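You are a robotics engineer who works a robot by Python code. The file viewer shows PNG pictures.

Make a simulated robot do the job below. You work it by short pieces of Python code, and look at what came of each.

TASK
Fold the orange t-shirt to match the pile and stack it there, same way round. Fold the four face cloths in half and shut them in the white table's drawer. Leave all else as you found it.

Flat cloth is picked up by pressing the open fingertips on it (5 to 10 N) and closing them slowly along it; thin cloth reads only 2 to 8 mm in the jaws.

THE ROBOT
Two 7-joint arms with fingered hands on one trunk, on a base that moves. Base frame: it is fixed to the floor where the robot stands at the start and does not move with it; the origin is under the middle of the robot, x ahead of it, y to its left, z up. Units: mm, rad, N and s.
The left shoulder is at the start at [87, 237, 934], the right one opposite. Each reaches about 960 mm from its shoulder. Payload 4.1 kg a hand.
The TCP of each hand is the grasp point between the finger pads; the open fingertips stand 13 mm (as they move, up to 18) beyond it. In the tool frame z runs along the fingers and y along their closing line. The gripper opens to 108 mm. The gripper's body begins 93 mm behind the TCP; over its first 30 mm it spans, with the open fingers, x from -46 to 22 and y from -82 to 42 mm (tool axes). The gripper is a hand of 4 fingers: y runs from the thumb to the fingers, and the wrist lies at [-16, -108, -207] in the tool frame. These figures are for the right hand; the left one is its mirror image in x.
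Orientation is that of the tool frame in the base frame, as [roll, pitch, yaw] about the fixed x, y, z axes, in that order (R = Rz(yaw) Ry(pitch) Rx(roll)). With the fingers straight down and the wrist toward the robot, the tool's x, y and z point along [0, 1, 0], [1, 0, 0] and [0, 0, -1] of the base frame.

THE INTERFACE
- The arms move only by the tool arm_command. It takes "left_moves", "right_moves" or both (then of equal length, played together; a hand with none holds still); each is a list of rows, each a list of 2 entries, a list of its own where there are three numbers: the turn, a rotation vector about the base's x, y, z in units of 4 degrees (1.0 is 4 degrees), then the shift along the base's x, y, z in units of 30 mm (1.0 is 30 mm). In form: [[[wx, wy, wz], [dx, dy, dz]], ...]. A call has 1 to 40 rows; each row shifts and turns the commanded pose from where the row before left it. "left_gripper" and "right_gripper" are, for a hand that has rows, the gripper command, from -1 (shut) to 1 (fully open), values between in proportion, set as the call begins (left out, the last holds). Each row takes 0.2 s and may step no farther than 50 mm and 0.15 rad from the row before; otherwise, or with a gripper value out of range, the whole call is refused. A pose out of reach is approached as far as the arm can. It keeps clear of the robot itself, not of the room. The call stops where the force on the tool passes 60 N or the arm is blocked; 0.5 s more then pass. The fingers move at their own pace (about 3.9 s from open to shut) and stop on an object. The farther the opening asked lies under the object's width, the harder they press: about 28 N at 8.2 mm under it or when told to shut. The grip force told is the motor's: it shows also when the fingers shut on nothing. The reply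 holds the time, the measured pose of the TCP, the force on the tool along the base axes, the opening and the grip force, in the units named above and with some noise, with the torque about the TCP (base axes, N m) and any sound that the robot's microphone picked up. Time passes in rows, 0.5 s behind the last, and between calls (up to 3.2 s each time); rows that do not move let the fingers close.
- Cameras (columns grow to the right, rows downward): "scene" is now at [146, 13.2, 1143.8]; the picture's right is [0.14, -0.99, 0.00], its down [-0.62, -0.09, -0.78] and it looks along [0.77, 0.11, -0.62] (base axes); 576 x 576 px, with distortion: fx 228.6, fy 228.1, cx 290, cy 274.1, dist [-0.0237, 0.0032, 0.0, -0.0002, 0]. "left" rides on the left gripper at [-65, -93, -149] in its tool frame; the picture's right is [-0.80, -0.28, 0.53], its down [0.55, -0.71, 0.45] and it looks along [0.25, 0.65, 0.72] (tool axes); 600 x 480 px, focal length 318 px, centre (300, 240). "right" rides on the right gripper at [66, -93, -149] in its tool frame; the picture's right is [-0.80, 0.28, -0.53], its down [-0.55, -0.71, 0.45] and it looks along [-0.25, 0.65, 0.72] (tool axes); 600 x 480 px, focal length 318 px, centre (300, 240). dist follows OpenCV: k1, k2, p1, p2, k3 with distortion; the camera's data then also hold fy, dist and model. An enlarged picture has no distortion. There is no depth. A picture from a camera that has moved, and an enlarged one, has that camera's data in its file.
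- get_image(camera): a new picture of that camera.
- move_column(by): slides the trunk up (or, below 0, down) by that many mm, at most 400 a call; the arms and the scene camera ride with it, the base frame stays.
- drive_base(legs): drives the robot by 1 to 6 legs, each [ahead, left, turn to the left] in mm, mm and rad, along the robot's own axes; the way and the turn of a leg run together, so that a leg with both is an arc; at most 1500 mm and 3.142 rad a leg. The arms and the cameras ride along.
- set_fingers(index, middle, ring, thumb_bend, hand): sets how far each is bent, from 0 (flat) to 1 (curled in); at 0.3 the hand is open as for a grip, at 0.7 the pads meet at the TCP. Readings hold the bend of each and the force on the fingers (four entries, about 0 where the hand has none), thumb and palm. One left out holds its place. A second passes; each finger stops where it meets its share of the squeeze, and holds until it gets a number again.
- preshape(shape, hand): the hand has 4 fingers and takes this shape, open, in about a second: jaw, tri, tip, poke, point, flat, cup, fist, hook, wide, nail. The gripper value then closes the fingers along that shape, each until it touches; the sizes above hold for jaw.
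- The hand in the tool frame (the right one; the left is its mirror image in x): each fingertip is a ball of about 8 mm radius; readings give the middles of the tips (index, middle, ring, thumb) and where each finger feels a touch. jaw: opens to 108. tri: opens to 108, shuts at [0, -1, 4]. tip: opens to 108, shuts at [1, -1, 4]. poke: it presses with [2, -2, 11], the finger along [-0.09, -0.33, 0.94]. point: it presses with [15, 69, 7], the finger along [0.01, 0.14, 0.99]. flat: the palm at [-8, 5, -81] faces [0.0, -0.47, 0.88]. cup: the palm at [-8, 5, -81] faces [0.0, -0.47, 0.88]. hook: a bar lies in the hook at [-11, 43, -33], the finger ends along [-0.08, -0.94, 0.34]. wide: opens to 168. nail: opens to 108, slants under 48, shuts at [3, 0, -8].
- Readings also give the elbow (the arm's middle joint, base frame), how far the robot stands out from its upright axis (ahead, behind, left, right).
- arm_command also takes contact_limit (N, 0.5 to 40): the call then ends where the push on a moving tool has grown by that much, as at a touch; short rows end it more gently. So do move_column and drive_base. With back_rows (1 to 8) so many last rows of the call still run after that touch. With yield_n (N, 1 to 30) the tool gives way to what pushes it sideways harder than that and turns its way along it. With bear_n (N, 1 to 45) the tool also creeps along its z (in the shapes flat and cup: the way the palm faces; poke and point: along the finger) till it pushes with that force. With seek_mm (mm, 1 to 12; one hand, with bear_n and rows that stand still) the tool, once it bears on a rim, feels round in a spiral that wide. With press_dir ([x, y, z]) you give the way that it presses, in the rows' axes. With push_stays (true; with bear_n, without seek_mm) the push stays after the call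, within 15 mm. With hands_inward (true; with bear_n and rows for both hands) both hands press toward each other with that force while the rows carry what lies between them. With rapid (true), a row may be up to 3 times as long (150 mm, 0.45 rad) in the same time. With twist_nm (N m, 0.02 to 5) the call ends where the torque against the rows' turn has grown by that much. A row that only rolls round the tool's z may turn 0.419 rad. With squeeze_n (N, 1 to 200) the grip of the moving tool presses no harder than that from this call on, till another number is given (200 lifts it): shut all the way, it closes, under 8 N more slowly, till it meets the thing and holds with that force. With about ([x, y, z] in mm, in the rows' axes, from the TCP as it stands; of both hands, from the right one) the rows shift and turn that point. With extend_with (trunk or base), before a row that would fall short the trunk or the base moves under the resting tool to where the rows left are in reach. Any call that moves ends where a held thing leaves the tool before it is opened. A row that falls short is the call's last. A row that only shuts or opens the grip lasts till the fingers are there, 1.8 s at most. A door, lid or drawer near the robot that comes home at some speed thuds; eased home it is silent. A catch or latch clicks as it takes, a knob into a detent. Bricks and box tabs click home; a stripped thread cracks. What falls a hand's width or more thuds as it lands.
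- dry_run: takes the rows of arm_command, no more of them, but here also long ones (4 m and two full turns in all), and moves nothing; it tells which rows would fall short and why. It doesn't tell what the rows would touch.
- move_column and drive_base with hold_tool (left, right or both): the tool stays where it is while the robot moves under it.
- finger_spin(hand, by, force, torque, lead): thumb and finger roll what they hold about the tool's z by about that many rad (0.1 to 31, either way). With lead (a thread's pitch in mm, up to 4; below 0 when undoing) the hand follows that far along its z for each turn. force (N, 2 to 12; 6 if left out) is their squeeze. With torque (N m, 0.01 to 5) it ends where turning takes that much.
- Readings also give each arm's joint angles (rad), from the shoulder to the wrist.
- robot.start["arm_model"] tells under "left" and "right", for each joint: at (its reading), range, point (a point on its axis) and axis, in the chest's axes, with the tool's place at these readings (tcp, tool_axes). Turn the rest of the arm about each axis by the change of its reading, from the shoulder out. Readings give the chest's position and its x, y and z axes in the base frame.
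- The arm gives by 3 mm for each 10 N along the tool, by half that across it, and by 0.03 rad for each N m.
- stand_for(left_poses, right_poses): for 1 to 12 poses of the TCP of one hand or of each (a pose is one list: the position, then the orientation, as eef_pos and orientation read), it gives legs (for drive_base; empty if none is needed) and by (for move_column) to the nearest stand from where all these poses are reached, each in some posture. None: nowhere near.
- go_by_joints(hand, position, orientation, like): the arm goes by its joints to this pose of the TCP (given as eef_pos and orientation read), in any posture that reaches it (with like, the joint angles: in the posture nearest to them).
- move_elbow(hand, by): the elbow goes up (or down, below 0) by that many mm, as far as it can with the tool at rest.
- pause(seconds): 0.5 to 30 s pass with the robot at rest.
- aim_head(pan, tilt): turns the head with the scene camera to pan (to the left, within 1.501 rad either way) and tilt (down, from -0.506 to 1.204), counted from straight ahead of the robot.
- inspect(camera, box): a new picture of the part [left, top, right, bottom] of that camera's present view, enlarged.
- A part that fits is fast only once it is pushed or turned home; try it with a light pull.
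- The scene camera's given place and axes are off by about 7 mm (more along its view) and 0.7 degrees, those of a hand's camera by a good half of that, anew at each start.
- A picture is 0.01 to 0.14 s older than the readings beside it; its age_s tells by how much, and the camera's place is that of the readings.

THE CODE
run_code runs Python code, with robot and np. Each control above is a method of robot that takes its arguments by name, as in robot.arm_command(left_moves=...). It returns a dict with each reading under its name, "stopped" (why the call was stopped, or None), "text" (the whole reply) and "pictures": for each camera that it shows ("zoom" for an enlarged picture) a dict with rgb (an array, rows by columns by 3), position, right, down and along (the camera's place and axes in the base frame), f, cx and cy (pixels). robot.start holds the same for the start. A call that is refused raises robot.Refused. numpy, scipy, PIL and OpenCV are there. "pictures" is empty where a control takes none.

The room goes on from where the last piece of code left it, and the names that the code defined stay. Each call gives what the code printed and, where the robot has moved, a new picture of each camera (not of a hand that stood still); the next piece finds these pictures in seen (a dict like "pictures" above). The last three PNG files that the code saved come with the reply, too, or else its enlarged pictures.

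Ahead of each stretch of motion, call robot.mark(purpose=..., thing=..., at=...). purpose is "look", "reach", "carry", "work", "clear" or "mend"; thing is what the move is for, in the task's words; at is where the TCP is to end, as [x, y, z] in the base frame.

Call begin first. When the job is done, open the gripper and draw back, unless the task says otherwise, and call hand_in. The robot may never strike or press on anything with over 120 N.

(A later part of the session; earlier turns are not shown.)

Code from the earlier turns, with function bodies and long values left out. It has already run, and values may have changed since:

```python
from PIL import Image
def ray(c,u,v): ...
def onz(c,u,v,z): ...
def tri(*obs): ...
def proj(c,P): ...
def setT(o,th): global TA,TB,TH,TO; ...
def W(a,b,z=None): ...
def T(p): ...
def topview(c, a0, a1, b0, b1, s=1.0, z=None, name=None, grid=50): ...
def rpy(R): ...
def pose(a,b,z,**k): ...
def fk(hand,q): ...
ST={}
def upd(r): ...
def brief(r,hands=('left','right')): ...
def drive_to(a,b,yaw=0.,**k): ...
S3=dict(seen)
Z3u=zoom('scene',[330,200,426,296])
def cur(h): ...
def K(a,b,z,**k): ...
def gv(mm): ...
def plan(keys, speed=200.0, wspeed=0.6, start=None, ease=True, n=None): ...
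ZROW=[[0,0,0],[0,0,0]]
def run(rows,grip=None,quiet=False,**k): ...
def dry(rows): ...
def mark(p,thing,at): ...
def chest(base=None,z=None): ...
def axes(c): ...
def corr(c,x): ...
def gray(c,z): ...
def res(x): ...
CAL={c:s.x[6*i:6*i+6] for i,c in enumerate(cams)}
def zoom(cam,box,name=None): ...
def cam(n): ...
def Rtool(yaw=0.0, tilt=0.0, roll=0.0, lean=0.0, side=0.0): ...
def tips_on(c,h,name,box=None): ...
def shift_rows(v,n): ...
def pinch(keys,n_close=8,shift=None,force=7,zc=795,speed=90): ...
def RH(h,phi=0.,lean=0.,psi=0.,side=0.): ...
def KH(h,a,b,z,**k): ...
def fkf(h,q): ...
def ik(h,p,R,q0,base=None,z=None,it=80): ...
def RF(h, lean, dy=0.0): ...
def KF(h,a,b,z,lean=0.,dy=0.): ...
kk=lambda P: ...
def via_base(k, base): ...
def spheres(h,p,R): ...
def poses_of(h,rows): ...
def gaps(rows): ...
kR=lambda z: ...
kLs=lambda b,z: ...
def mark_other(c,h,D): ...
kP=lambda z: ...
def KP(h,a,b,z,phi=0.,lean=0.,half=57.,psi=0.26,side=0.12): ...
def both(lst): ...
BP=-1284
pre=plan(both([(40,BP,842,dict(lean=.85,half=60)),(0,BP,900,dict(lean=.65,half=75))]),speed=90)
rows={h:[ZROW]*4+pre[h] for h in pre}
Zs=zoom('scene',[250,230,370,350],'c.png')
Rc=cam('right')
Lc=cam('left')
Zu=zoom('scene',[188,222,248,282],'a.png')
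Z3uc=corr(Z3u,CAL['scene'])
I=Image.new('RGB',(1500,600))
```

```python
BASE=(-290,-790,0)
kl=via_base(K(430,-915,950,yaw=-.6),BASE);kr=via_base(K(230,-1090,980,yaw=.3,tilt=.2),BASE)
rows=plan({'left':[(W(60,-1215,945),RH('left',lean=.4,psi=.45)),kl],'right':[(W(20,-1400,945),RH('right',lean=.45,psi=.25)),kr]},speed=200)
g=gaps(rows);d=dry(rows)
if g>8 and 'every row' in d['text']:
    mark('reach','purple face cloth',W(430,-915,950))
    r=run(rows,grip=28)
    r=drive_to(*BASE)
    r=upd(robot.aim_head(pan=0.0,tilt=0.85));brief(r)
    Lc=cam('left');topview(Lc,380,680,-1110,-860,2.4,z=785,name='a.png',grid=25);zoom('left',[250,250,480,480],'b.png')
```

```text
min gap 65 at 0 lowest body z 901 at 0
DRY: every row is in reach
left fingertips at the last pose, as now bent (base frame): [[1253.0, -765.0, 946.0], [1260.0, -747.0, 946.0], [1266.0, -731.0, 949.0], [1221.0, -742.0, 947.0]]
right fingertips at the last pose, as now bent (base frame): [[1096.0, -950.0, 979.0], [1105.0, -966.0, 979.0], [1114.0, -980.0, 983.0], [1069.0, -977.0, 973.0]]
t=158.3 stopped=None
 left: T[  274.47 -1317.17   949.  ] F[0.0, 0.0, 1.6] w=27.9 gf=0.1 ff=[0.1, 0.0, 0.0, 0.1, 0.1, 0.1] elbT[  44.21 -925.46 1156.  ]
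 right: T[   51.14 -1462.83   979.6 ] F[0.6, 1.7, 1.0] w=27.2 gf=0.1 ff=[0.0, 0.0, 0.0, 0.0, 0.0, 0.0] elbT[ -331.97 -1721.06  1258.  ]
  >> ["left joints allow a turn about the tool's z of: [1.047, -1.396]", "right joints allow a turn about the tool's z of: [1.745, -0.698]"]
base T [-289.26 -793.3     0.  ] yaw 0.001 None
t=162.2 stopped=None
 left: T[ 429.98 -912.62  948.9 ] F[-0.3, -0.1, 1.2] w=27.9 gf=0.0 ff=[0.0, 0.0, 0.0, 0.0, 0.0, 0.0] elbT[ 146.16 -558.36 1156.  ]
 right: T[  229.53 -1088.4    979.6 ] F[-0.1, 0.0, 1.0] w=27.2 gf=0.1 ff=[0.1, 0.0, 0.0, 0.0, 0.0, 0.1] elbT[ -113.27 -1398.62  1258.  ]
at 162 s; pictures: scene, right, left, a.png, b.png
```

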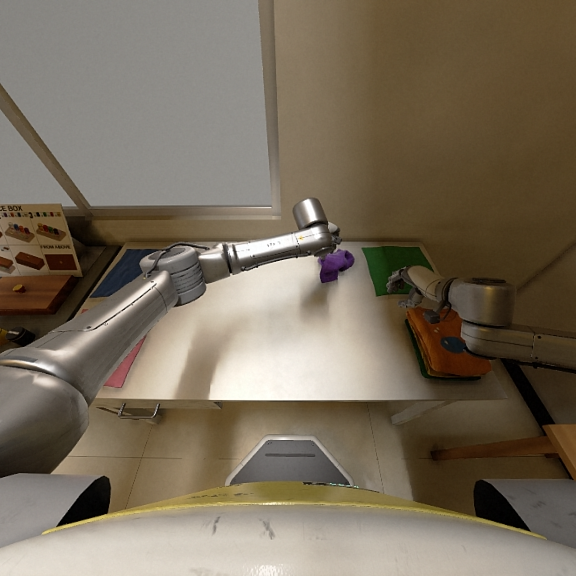

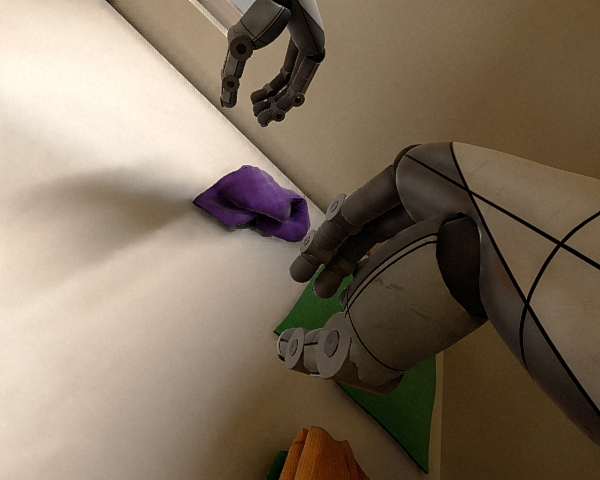

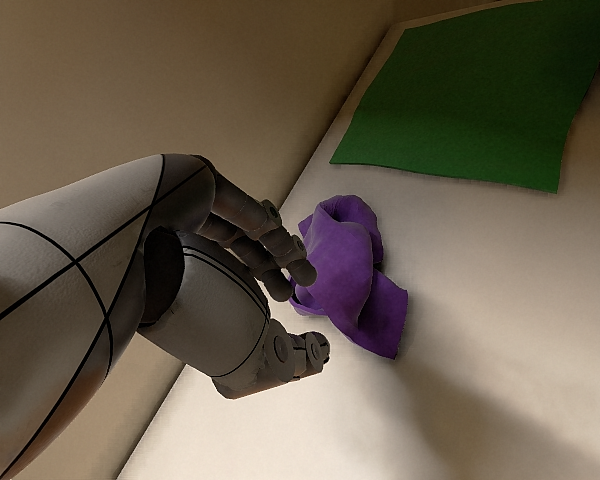

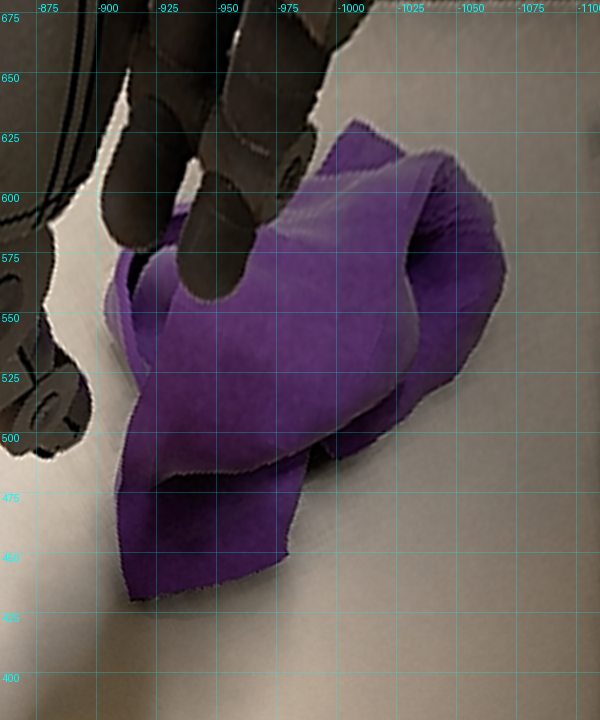

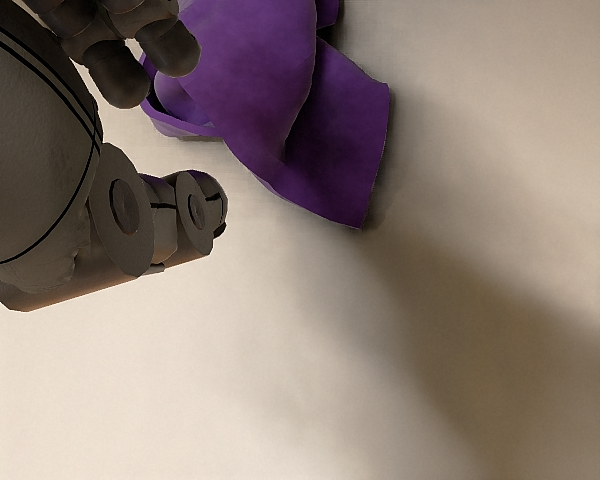

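```python
mark('reach','purple face cloth',W(452,-929,795))
r=run(plan({'left':[K(436,-920,840,yaw=-.55),K(449,-927,806,yaw=-.55),K(452,-929,796,yaw=-.55)]},speed=130),quiet=True)
r=run({'left':[ZROW]*5},bear_n=7)
zoom('left',[200,220,420,420],'a.png')
r=run({'left':[ZROW]*8},grip=0,bear_n=7,squeeze_n=15)
print(ST['left_fingertips'])
zoom('left',[200,220,420,420],'b.png')
mark('work','purple face cloth',W(440,-915,860))
r=run(plan({'left':[K(440,-915,860,yaw=-.55)]},speed=90))
print(ST['left_fingertips'])
```

```text
>> ["left joints allow a turn about the tool's z of: [0.175, -0.524]"]
t=165.5 stopped=None
 left: T[ 453.32 -929.81  795.5 ] F[-3.2, 1.1, 6.7] w=27.2 gf=0.0 ff=[0.0, 0.1, 0.1, 0.0, 0.1, 0.0] elbT[ 108.46 -662.8  1119.  ]
  >> ["left joints allow a turn about the tool's z of: [0.175, -0.524]"]
t=169.0 stopped=None
 left: T[ 452.85 -929.63  795.8 ] F[-2.1, 0.0, 7.3] w=0.0 gf=14.8 ff=[0.1, 0.1, 0.0, 0.0, 0.0, 0.1] elbT[ 108.83 -661.87 1119.  ]
  >> ["left joints allow a turn about the tool's z of: [0.175, -0.524]"]
[[-10.0, 0.5, 3.2], [10.0, 5.8, 5.0], [26.6, 0.7, -0.4], [-0.2, -12.4, 4.0]]
t=170.9 stopped=None
 left: T[ 439.21 -914.83  858.7 ] F[-0.4, 0.1, 0.0] w=0.0 gf=15.3 ff=[0.1, 0.0, 0.0, 0.0, 0.0, 0.0] elbT[ 136.51 -585.72 1139.  ]
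  >> ["left joints allow a turn about the tool's z of: [0.524, -1.047]"]
[[-5.7, 0.4, 4.5], [9.2, 5.9, 4.8], [26.6, 0.7, -0.4], [-0.8, -8.6, 2.7]]
at 171 s; pictures: scene, left, a.png, b.png
```

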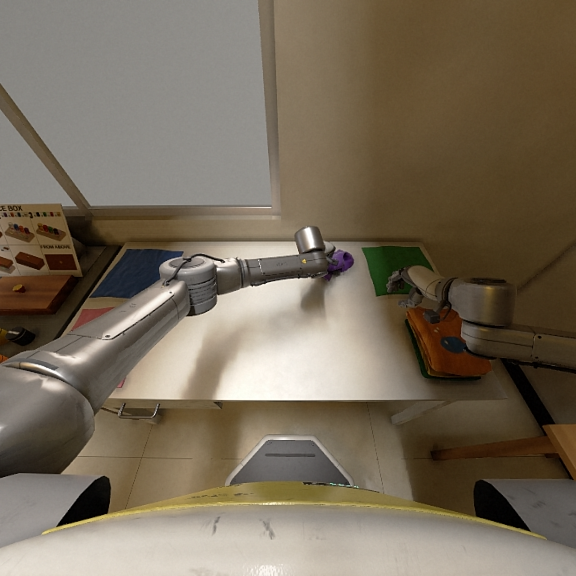

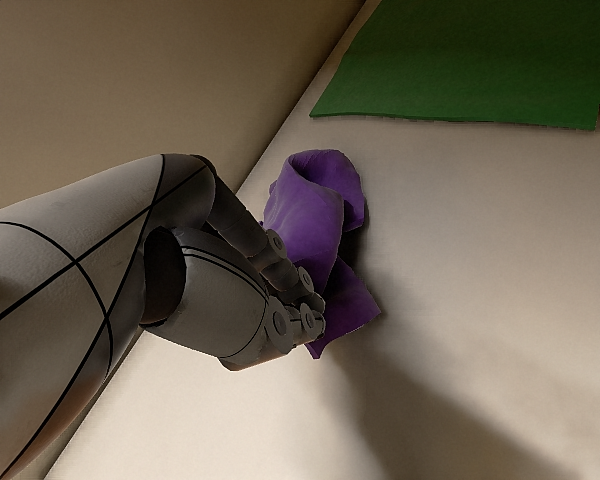

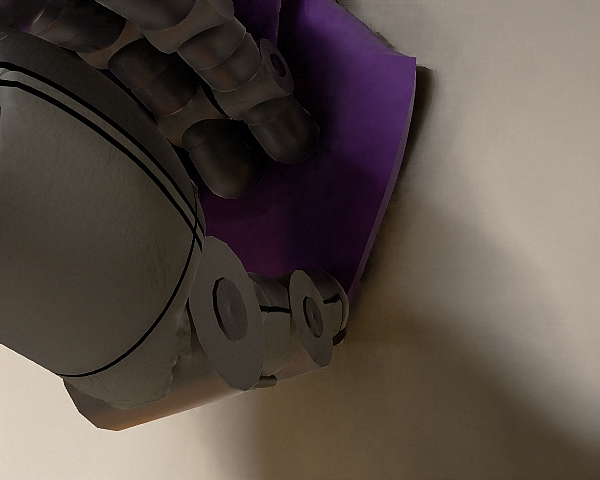

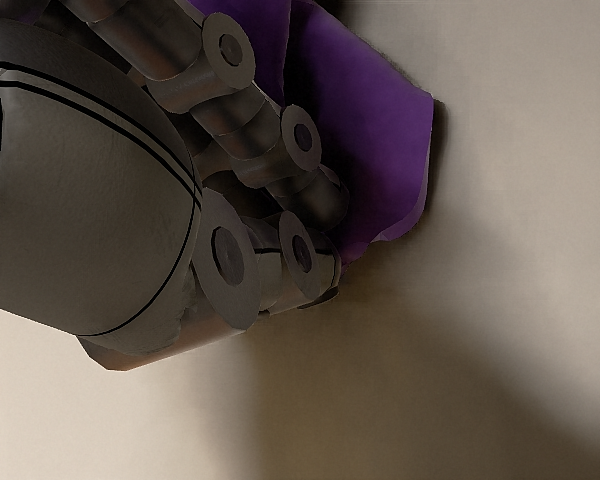

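```python
Lc=cam('left');Rc=cam('right')
Lz_=zoom('left',[240,130,480,370],'a.png');Rz_=zoom('right',[170,130,330,270],'b.png')
p,e=tri((Lc,315,359),(Rc,190,205));print(T(p),e)
topview(Lc,380,680,-1110,-860,2.4,z=785,name='c.png',grid=25);
```

```text
[ 516.58 -873.45  690.22] [3.5893007940885995, 3.5893007940883166]
at 171 s; pictures: a.png, b.png, c.png
```

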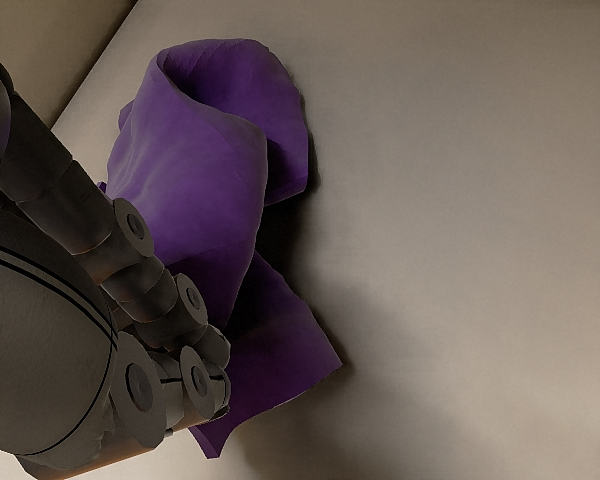

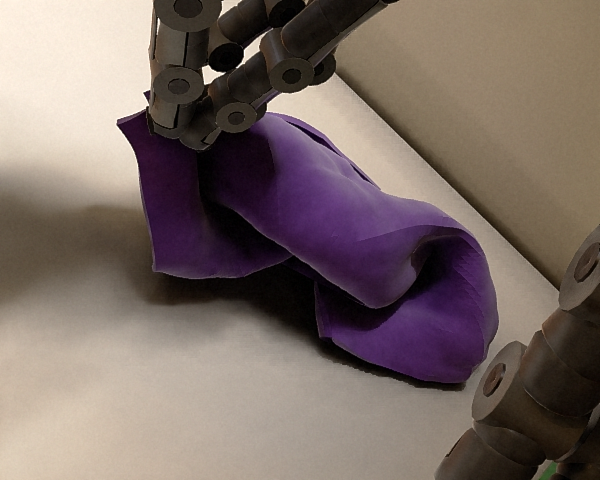

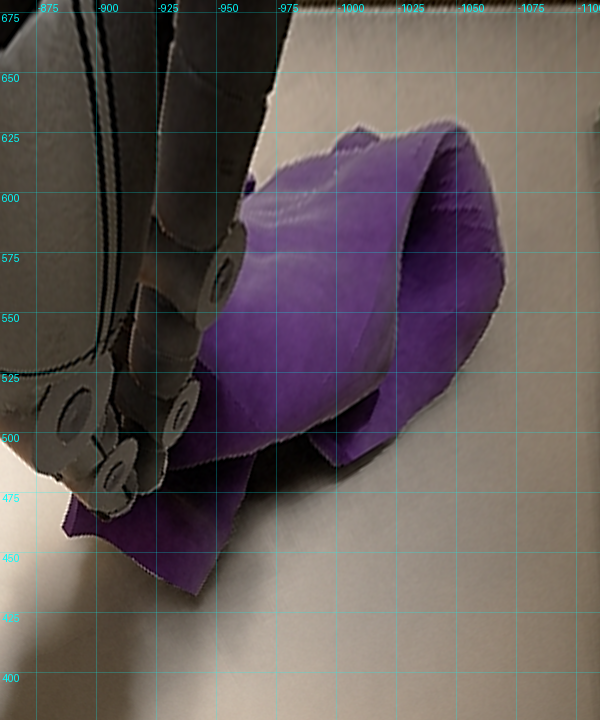

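```python
rows=plan({'left':[K(450,-915,1000,yaw=-.55),K(430,-860,1140,yaw=-.5,tilt=.15),K(400,-760,1200,yaw=-.45,tilt=.3)]},speed=160)
g=gaps(rows);d=dry(rows)
mark('work','purple face cloth',W(400,-760,1200))
r=run(rows)
Zs=zoom('scene',[210,130,390,330],'c.png')
```

```text
min gap 120 at 0 lowest body z 899 at 0
DRY: every row is in reach
left fingertips at the last pose, as now bent (base frame): [[1153.0, -191.0, 1197.0], [1160.0, -177.0, 1198.0], [1154.0, -158.0, 1201.0], [1145.0, -186.0, 1195.0]]
t=174.5 stopped=None
 left: T[ 399.39 -759.61 1200.2 ] F[0.1, -0.1, -0.9] w=0.0 gf=15.3 ff=[0.0, 0.0, 0.1, 0.0, 0.0, 0.0] elbT[ 129.77 -367.2  1276.  ]
  >> ["left joints allow a turn about the tool's z of: [3.84, -1.92]"]
at 175 s; pictures: scene, left, c.png
```

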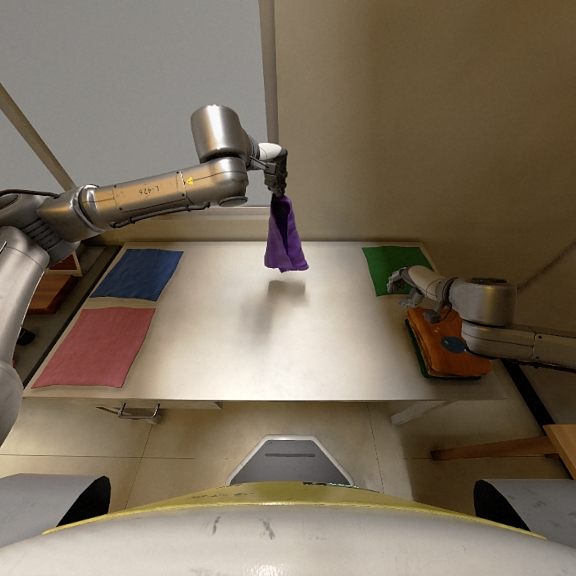

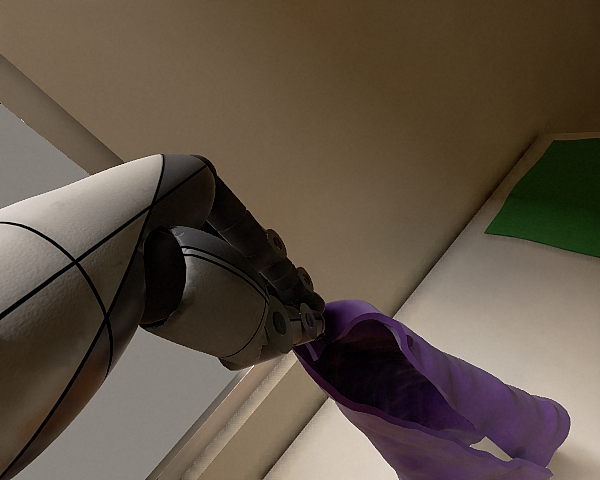

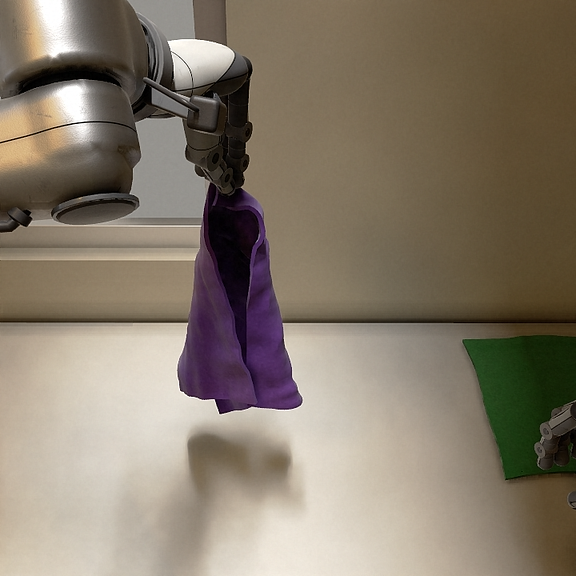

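```python
Za=zoom('scene',[250,190,340,280],'a.png')
Rc=cam('right');Image.fromarray(Rc['rgb']).save('b.png')
print(proj(Rc,W(400,-760,1200)),proj(Rc,W(400,-760,900)),proj(Rc,W(400,-760,820)))
Lz_=zoom('left',[330,280,600,480],'c.png')
```

```text
[[ 241.71 -403.83]] [[117.25  50.65]] [[101.71 107.39]]
at 179 s; pictures: a.png, b.png, c.png
```

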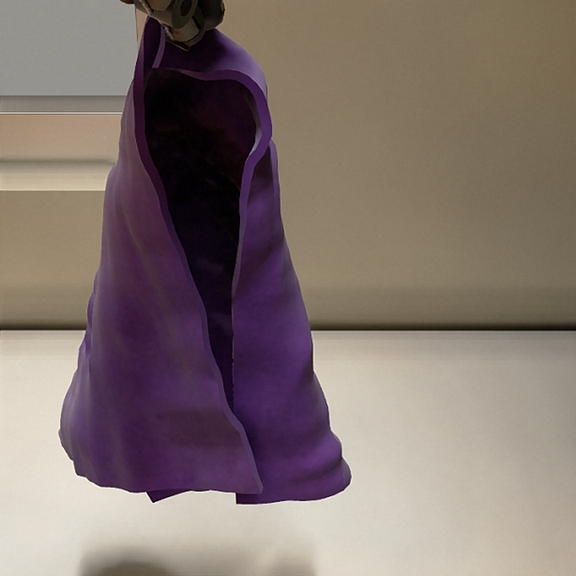

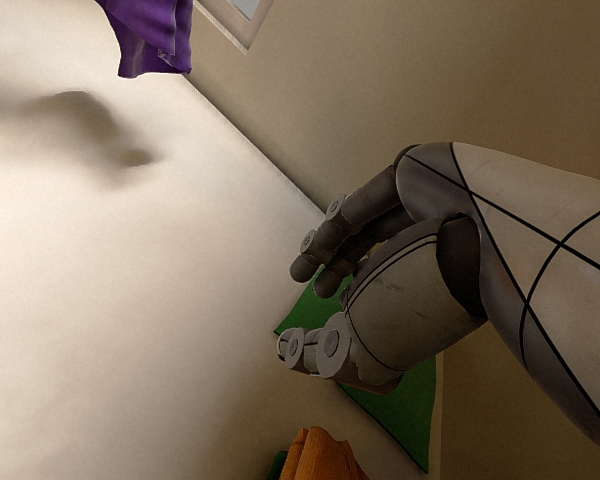

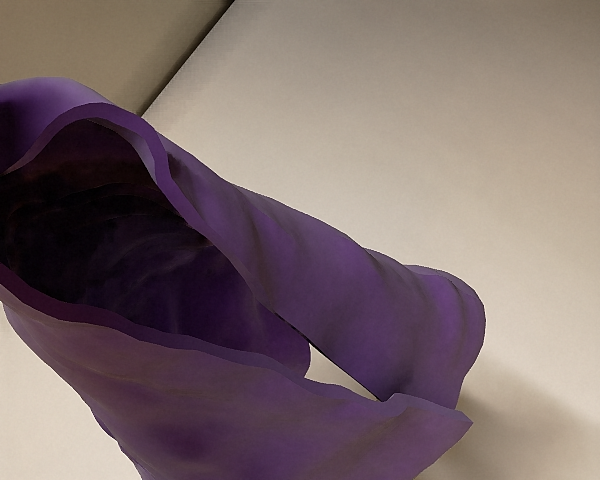

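```python
Rz_=zoom('right',[80,0,220,112],'a.png')
def epi(c1,u,v,c2,zs):
    return [(T(onz(c1,u,v,z)).round(),proj(c2,onz(c1,u,v,z))[0].round()) for z in zs]
p,e=tri((Za,262,491),(Lz_,472,423));print('corner',T(p),e,proj(Rc,p))
p,e=tri((Za,226,405),(Lz_,395,395));print('edge kink',T(p),e)
print('right flap corner',epi(Za,237,503,Lz_,[880,900,920,940]),epi(Za,237,503,Rz_,[880,900,920,940]))
print('bottom corner',epi(Za,154,502,Rz_,[820,840,860]))
print('right fold',epi(Za,350,480,Rz_,[880,900,920,940]),epi(Za,350,480,Lz_,[880,900,920,940]))
print('left bottom',epi(Za,75,472,Rz_,[880,900,920,940,960]))
```

```text
corner [ 337.95 -795.15  979.04] [5.729092145607359, 5.7290921456073685] [[106.67 -10.78]]
edge kink [ 341.82 -779.83 1033.88] [7.575740612822506, 7.575740612822427]
right flap corner [(array([ 418., -776.,  880.]), array([312., 393.])), (array([ 400., -776.,  900.]), array([334., 409.])), (array([ 382., -776.,  920.]), array([359., 429.])), (array([ 364., -777.,  940.]), array([390., 451.]))] [(array([ 418., -776.,  880.]), array([236., 324.])), (array([ 400., -776.,  900.]), array([202., 260.])), (array([ 382., -776.,  920.]), array([163., 185.])), (array([ 364., -777.,  940.]), array([118.,  97.]))]
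bottom corner [(array([ 473., -722.,  820.]), array([206., 367.])), (array([ 455., -724.,  840.]), array([180., 319.])), (array([ 437., -726.,  860.]), array([151., 266.]))]
right fold [(array([ 437., -842.,  880.]), array([445., 482.])), (array([ 418., -840.,  900.]), array([421., 425.])), (array([ 399., -838.,  920.]), array([392., 361.])), (array([ 381., -836.,  940.]), array([359., 285.]))] [(array([ 437., -842.,  880.]), array([352., 265.])), (array([ 418., -840.,  900.]), array([374., 276.])), (array([ 399., -838.,  920.]), array([399., 287.])), (array([ 381., -836.,  940.]), array([430., 301.]))]
left bottom [(array([ 442., -680.,  880.]), array([74., 99.])), (array([ 423., -683.,  900.]), array([36., 29.])), (array([ 404., -687.,  920.]), array([ -8., -51.])), (array([ 385., -690.,  940.]), array([ -59., -145.])), (array([ 366., -694.,  960.]), array([-119., -255.]))]
at 181 s; pictures: a.png
```

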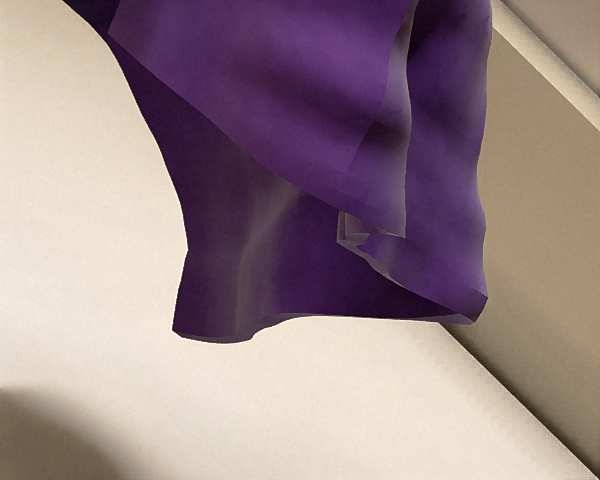

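```python
Za=zoom('scene',[250,190,340,280],'a.png');Lz_=zoom('left',[330,280,600,480],'c.png');Rz_=zoom('right',[60,0,220,128],'b.png')
```

```text
at 181 s; pictures: a.png, c.png, b.png
```

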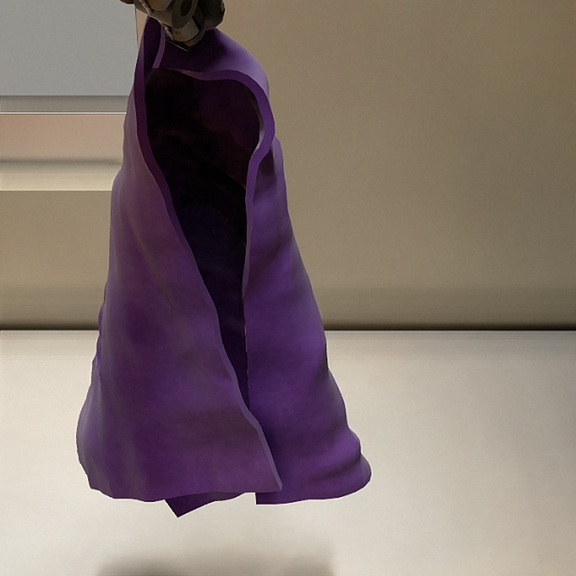

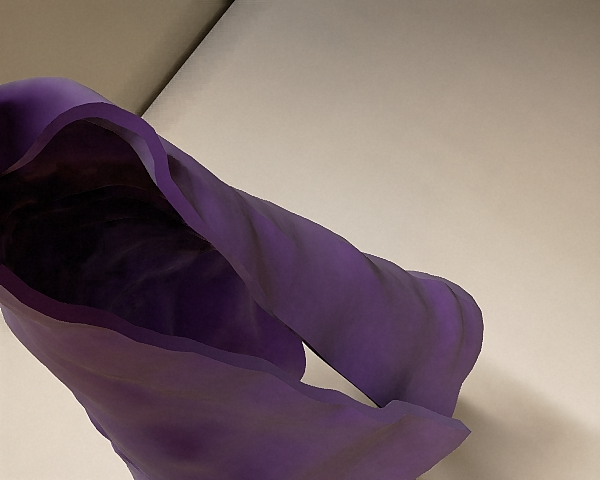

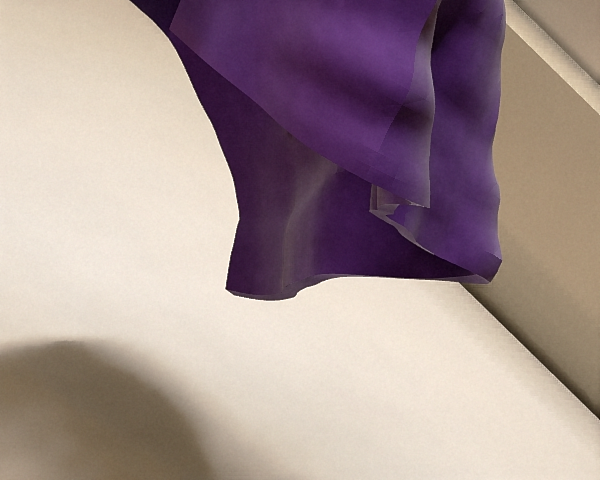

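```python
for nm,ob in dict(corner=[(Za,281,489),(Lz_,470,432)],kink=[(Za,246,404),(Lz_,392,401)],rcorner=[(Za,256,504),(Rz_,170,31)],bottom=[(Za,178,517),(Rz_,227,292)],rfold=[(Za,370,478),(Lz_,484,320),(Rz_,428,205)]).items():
    p,e=tri(*ob);print(nm,T(p),np.round(e,1))
print('right edge',tri((Za,246,330),(Lz_,300,335)),T(tri((Za,246,330),(Lz_,300,335))[0]))
print(ST['left_joint angles'],ST['right_joint angles'])
```

```text
corner [ 338.53 -798.46  978.03] [0.4 0.4]
kink [ 343.64 -783.58 1031.16] [1.9 1.9]
rcorner [ 347.52 -786.94  958.4 ] [0.9 0.9]
bottom [ 436.45 -739.8   847.37] [0.4 0.4]
rfold [ 363.67 -844.61  960.43] [0.5 9.1 9.2]
right edge (array([1126.07, -218.79, 1059.33]), [0.06963934228748236, 0.06963934228743467]) [ 362.73 -781.54 1059.33]
[1.237, 0.822, -1.04, 2.035, 0.702, -1.194, 1.073] [0.471, 1.447, -1.117, 2.337, 0.089, -0.742, 1.368]
at 181 s; pictures: none, as the robot has not moved
```

```python
def V(v): v=np.array(v,float);return v[0]*TA+v[1]*TB+np.array([0,0,v[2]])
def Rzy(z,y):
    z=V(z);z/=np.linalg.norm(z);y=V(y);y=y-z*(y@z);y/=np.linalg.norm(y);return np.array([np.cross(y,z),y,z]).T
Rg=Rzy((0.45,0.79,-0.42),(0.87,-0.5,0))
Pc=W(346,-778,996)           # point of the flap to be pinched
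Pg=Pc-12*Rg[:,1]-4*Rg[:,2]
Ppre=Pg-85*Rg[:,2]
print(T(Pg),T(Ppre))
rows=plan({'right':[(Ppre,Rg)]},speed=180,wspeed=.7);g=gaps(rows);d=dry(rows)
if 'every row' in d['text']:
    mark('reach','purple face cloth',Ppre)
    r=run(rows,grip=32)
    Za=zoom('scene',[250,190,350,290],'a.png');Lz_=zoom('left',[330,280,600,480],'c.png');Rz_=zoom('right',[130,180,430,420],'b.png')
```

```text
[ 333.78 -775.21  997.7 ] [ 295.59 -842.26 1033.34]
min gap 175 at 11 lowest body z 1000 at 0
DRY: every row is in reach
right fingertips at the last pose, as now bent (base frame): [[1108.0, -296.0, 1039.0], [1106.0, -304.0, 1022.0], [1106.0, -314.0, 1007.0], [1064.0, -295.0, 1031.0]]
t=185.0 stopped=None
 right: T[ 295.08 -842.46 1033.1 ] F[-2.5, -0.6, 1.9] w=31.3 gf=0.1 ff=[0.0, 0.0, 0.1, 0.1, 0.0, 0.0] elbT[  -96.09 -1201.29   985.  ]
  >> ["right joints allow a turn about the tool's z of: [1.571, -5.934]"]
at 185 s; pictures: scene, right, a.png, c.png, b.png
```

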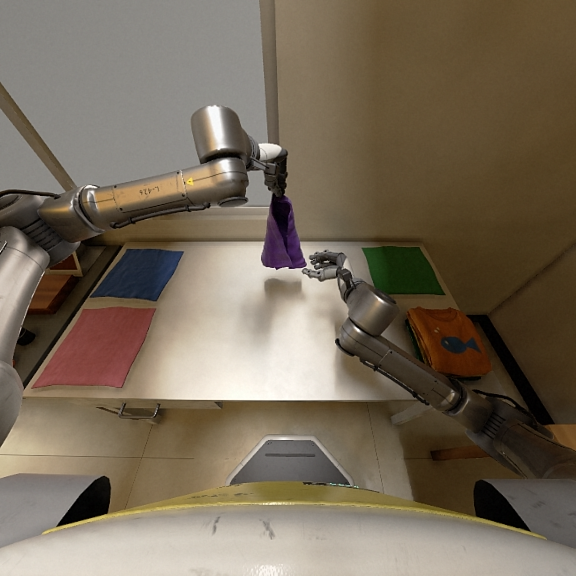

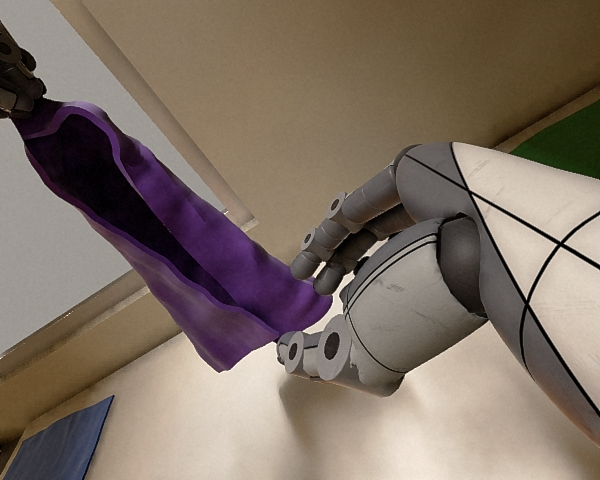

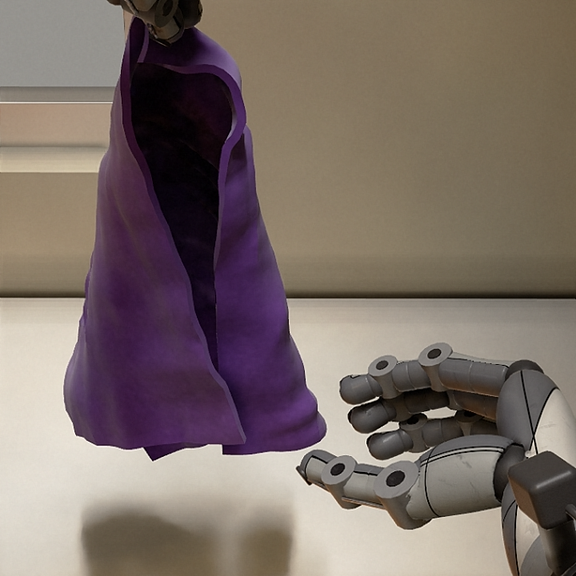

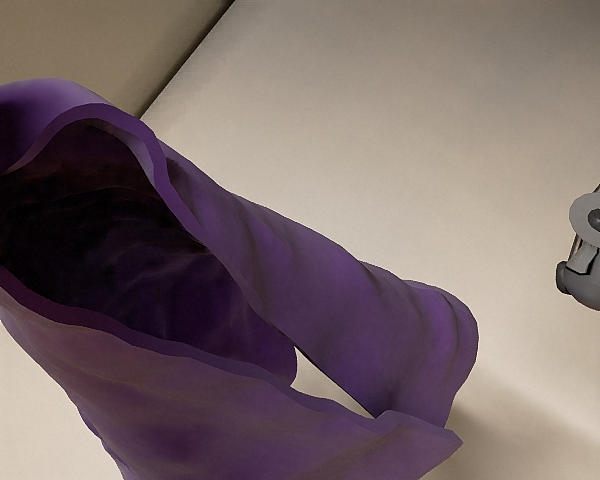

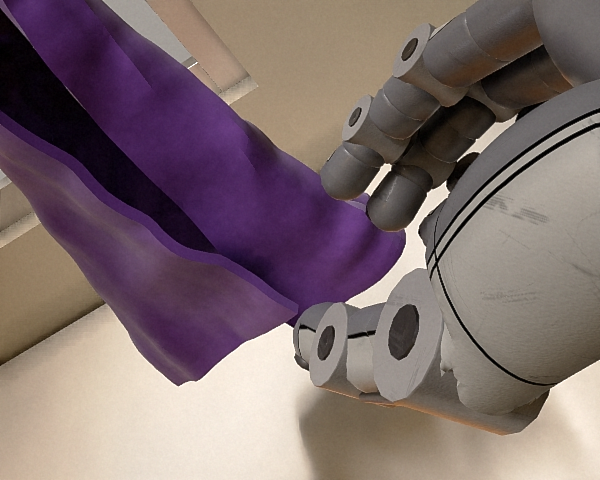

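```python
pR,RR=cur('right')
for nm,ob in dict(corner=[(Za,245,442),(Lz_,463,443),(Rz_,297,309)],kink=[(Za,213,366),(Lz_,386,412),(Rz_,218,257)],lowleft=[(Za,78,432),(Rz_,180,384)],redge=[(Za,216,340),(Rz_,205,240)]).items():
    p,e=tri(*ob);print(nm,T(p),np.round(e,1),'tool',RR.T@(p-pR))
```

```text
corner [ 339.6  -793.61  975.83] [0.4 0.9 0.8] tool [-24.57  14.74  82.63]
kink [ 350.66 -779.88 1015.54] [6.6 2.9 4.2] tool [18.78 17.41 81.6 ]
lowleft [ 383.92 -694.7   929.28] [4.5 4.5] tool [-21.14   4.5  200.1 ]
redge [ 369.72 -775.67 1015.16] [6.6 6.6] tool [24.02 31.9  93.6 ]
at 185 s; pictures: none, as the robot has not moved
```

```python
P1=pR+RR@np.array([-4,5,45.]);P2=pR+RR@np.array([-4,5,99.])
mark('reach','purple face cloth',P2)
r=run(plan({'right':[(P1,Rg),(P2,Rg)]},speed=60))
Za=zoom('scene',[250,190,350,290],'a.png');Lz_=zoom('left',[330,280,600,480],'c.png');Rz_=zoom('right',[130,180,430,420],'b.png')
```

```text
t=187.7 stopped=None
 right: T[ 343.59 -767.71  988.  ] F[-1.8, -1.6, 0.3] w=31.3 gf=0.0 ff=[0.1, 0.0, 0.0, 0.0, 0.0, 0.0] elbT[  -63.95 -1124.74   967.  ]
  >> ["right joints allow a turn about the tool's z of: [1.745, -5.76]"]
at 188 s; pictures: scene, right, a.png, c.png, b.png
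```

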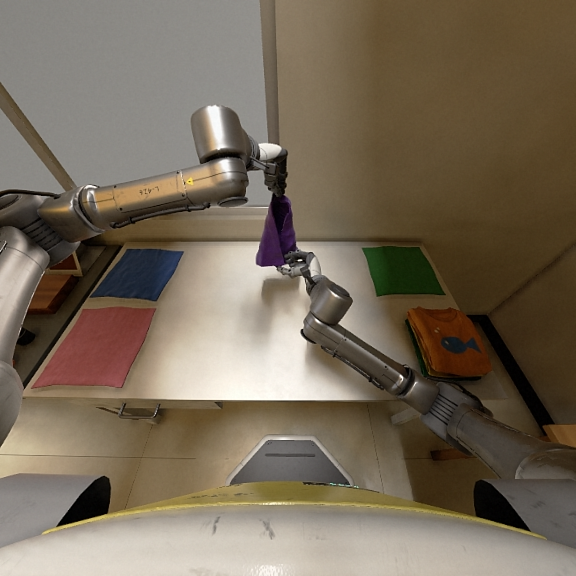

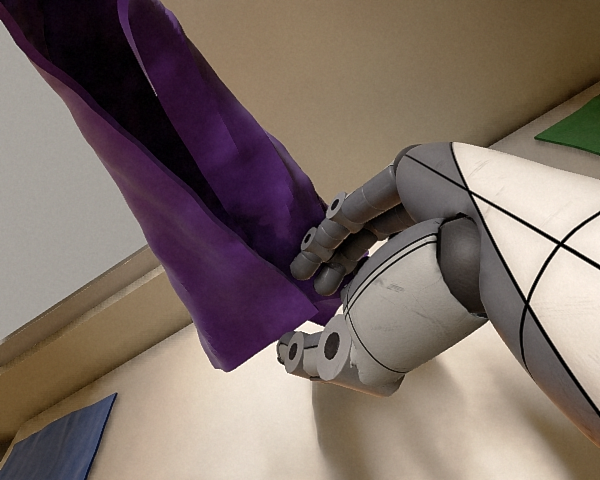

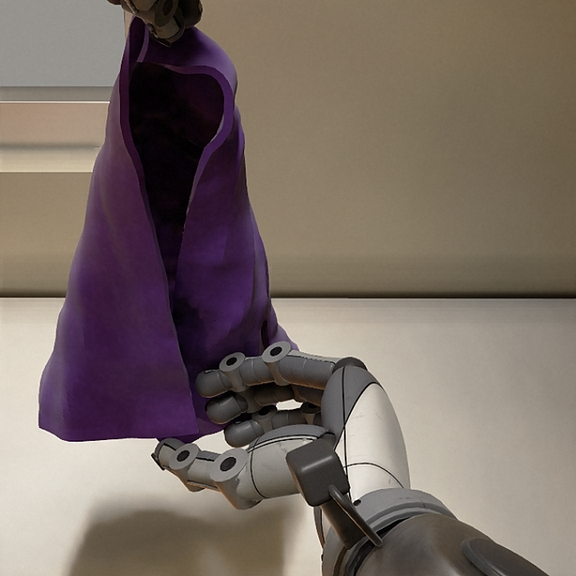

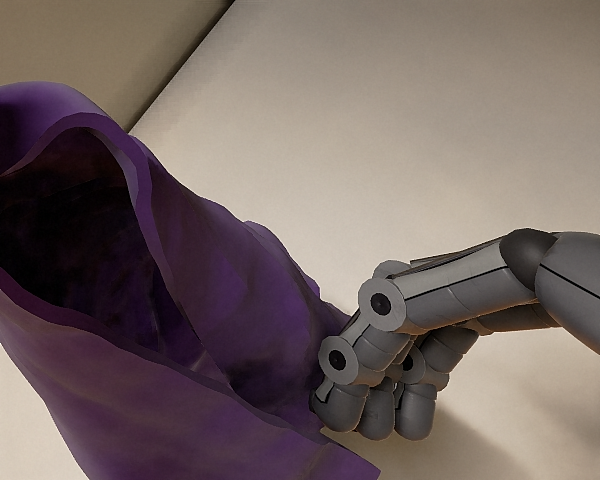

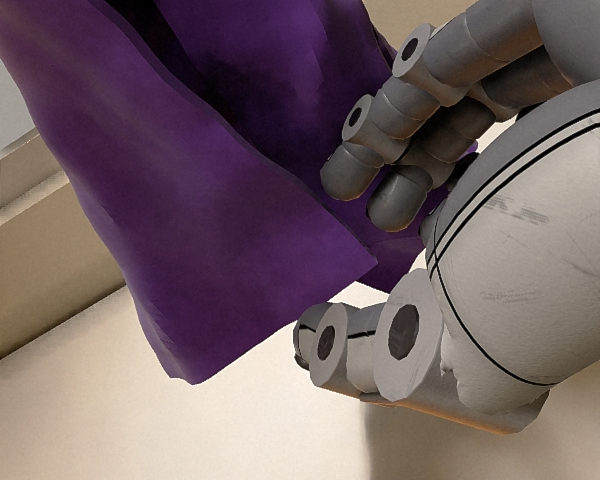

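```python
pR,RR=cur('right')
for nm,ob in dict(corner=[(Za,200,436),(Lz_,381,472),(Rz_,377,261)],kink=[(Za,182,362),(Lz_,293,428),(Rz_,290,172)],lowleft=[(Za,64,440),(Rz_,193,384)]).items():
    p,e=tri(*ob);print(nm,T(p),np.round(e,1),'tool',RR.T@(p-pR))
print(ST['right_fingertips'])
```

```text
corner [ 355.86 -767.83  964.67] [0.9 1.2 1.6] tool [-18.69  10.67  15.22]
kink [ 372.32 -758.59 1002.85] [1.5 2.  2. ] tool [22.74 20.46 13.91]
lowleft [ 353.22 -691.52  960.6 ] [0.9 0.9] tool [  4.94 -29.45  75.88]
[[8.4, 24.2, 3.9], [-9.4, 22.6, 3.5], [-26.9, 24.8, 0.7], [-1.1, -23.9, 2.6]]
at 188 s; pictures: none, as the robot has not moved
```

```python
P2=pR+RR@np.array([-1,-5,27.])
r=run(plan({'right':[(P2,Rg)]},speed=45))
Za=zoom('scene',[250,190,350,290],'a.png');Lz_=zoom('left',[330,280,600,480],'c.png');Rz_=zoom('right',[130,180,430,420],'b.png')
```

```text
t=190.0 stopped=None
 right: T[ 350.87 -743.93  975.9 ] F[-1.2, -0.8, 1.8] w=31.3 gf=0.2 ff=[0.0, 0.0, 0.1, 0.0, 0.1, 0.0] elbT[  -61.71 -1099.84   962.  ]
  >> ["right joints allow a turn about the tool's z of: [1.571, -5.76]"]
at 191 s; pictures: scene, right, a.png, c.png, b.png
```

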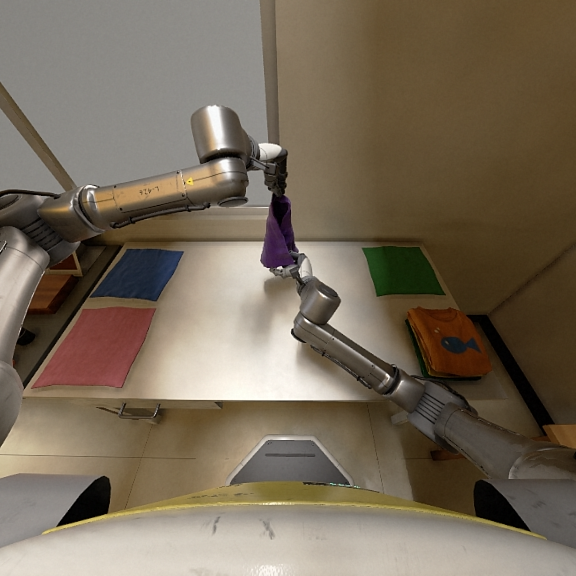

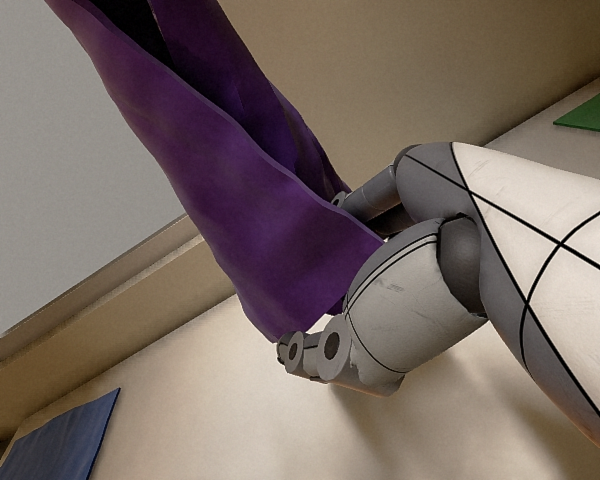

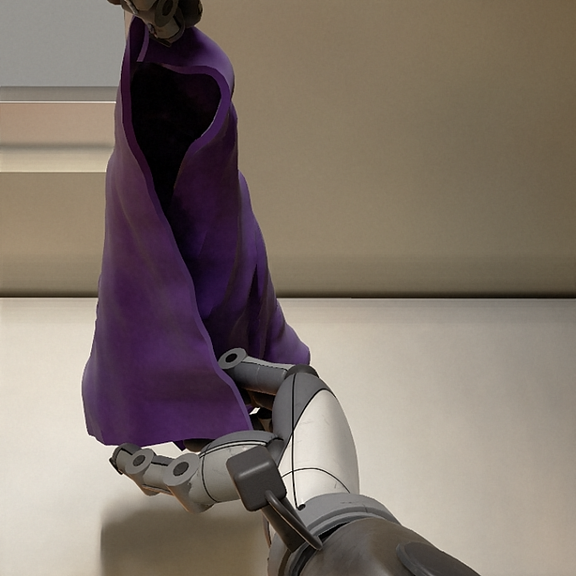

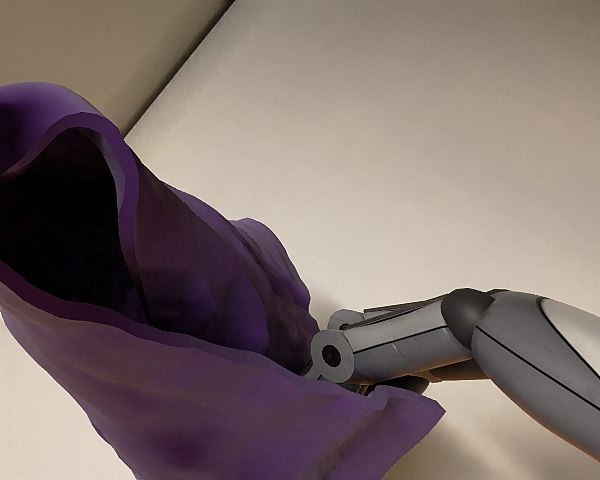

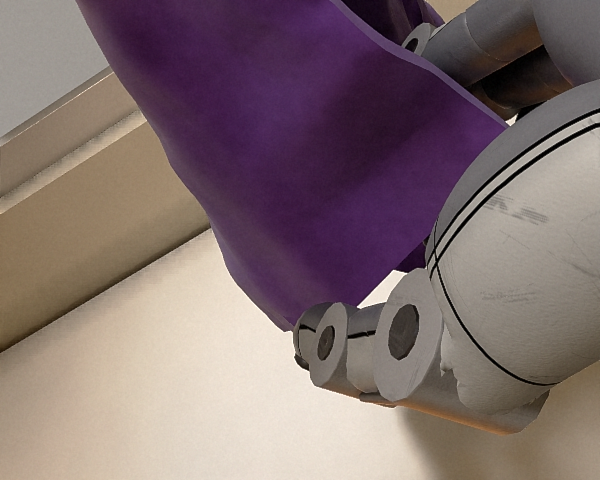

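```python
pR,RR=cur('right')
for nm,ob in dict(corner=[(Za,252,430),(Lz_,446,411)],kink=[(Za,219,366),(Lz_,379,386),(Rz_,425,62)],lowleft=[(Za,104,444),(Rz_,288,331)]).items():
    p,e=tri(*ob);print(nm,T(p),np.round(e,1),'tool',RR.T@(p-pR))
```

```text
corner [ 346.07 -797.11  979.15] [0.3 0.3] tool [-17.46  22.19 -45.44]
kink [ 353.1  -785.07 1018.2 ] [6.7 1.4 5.3] tool [ 23.84  22.4  -49.16]
lowleft [ 347.92 -714.4   963.11] [1.1 1.1] tool [ -1.44 -17.22  27.31]
at 191 s; pictures: none, as the robot has not moved
```

```python
P2=pR+RR@np.array([11,2,-23.])
r=run(plan({'right':[(P2,Rg)]},speed=45),quiet=True)
Za=zoom('scene',[250,190,350,290]);Rz_=zoom('right',[130,180,430,420],'b.png');Lz_=zoom('left',[330,280,600,480],'c.png')
Image.fromarray(Za['rgb']).save('a.png')
```

```text
>> ["right joints allow a turn about the tool's z of: [1.745, -5.76]"]
at 196 s; pictures: scene, right, b.png, c.png, a.png
```

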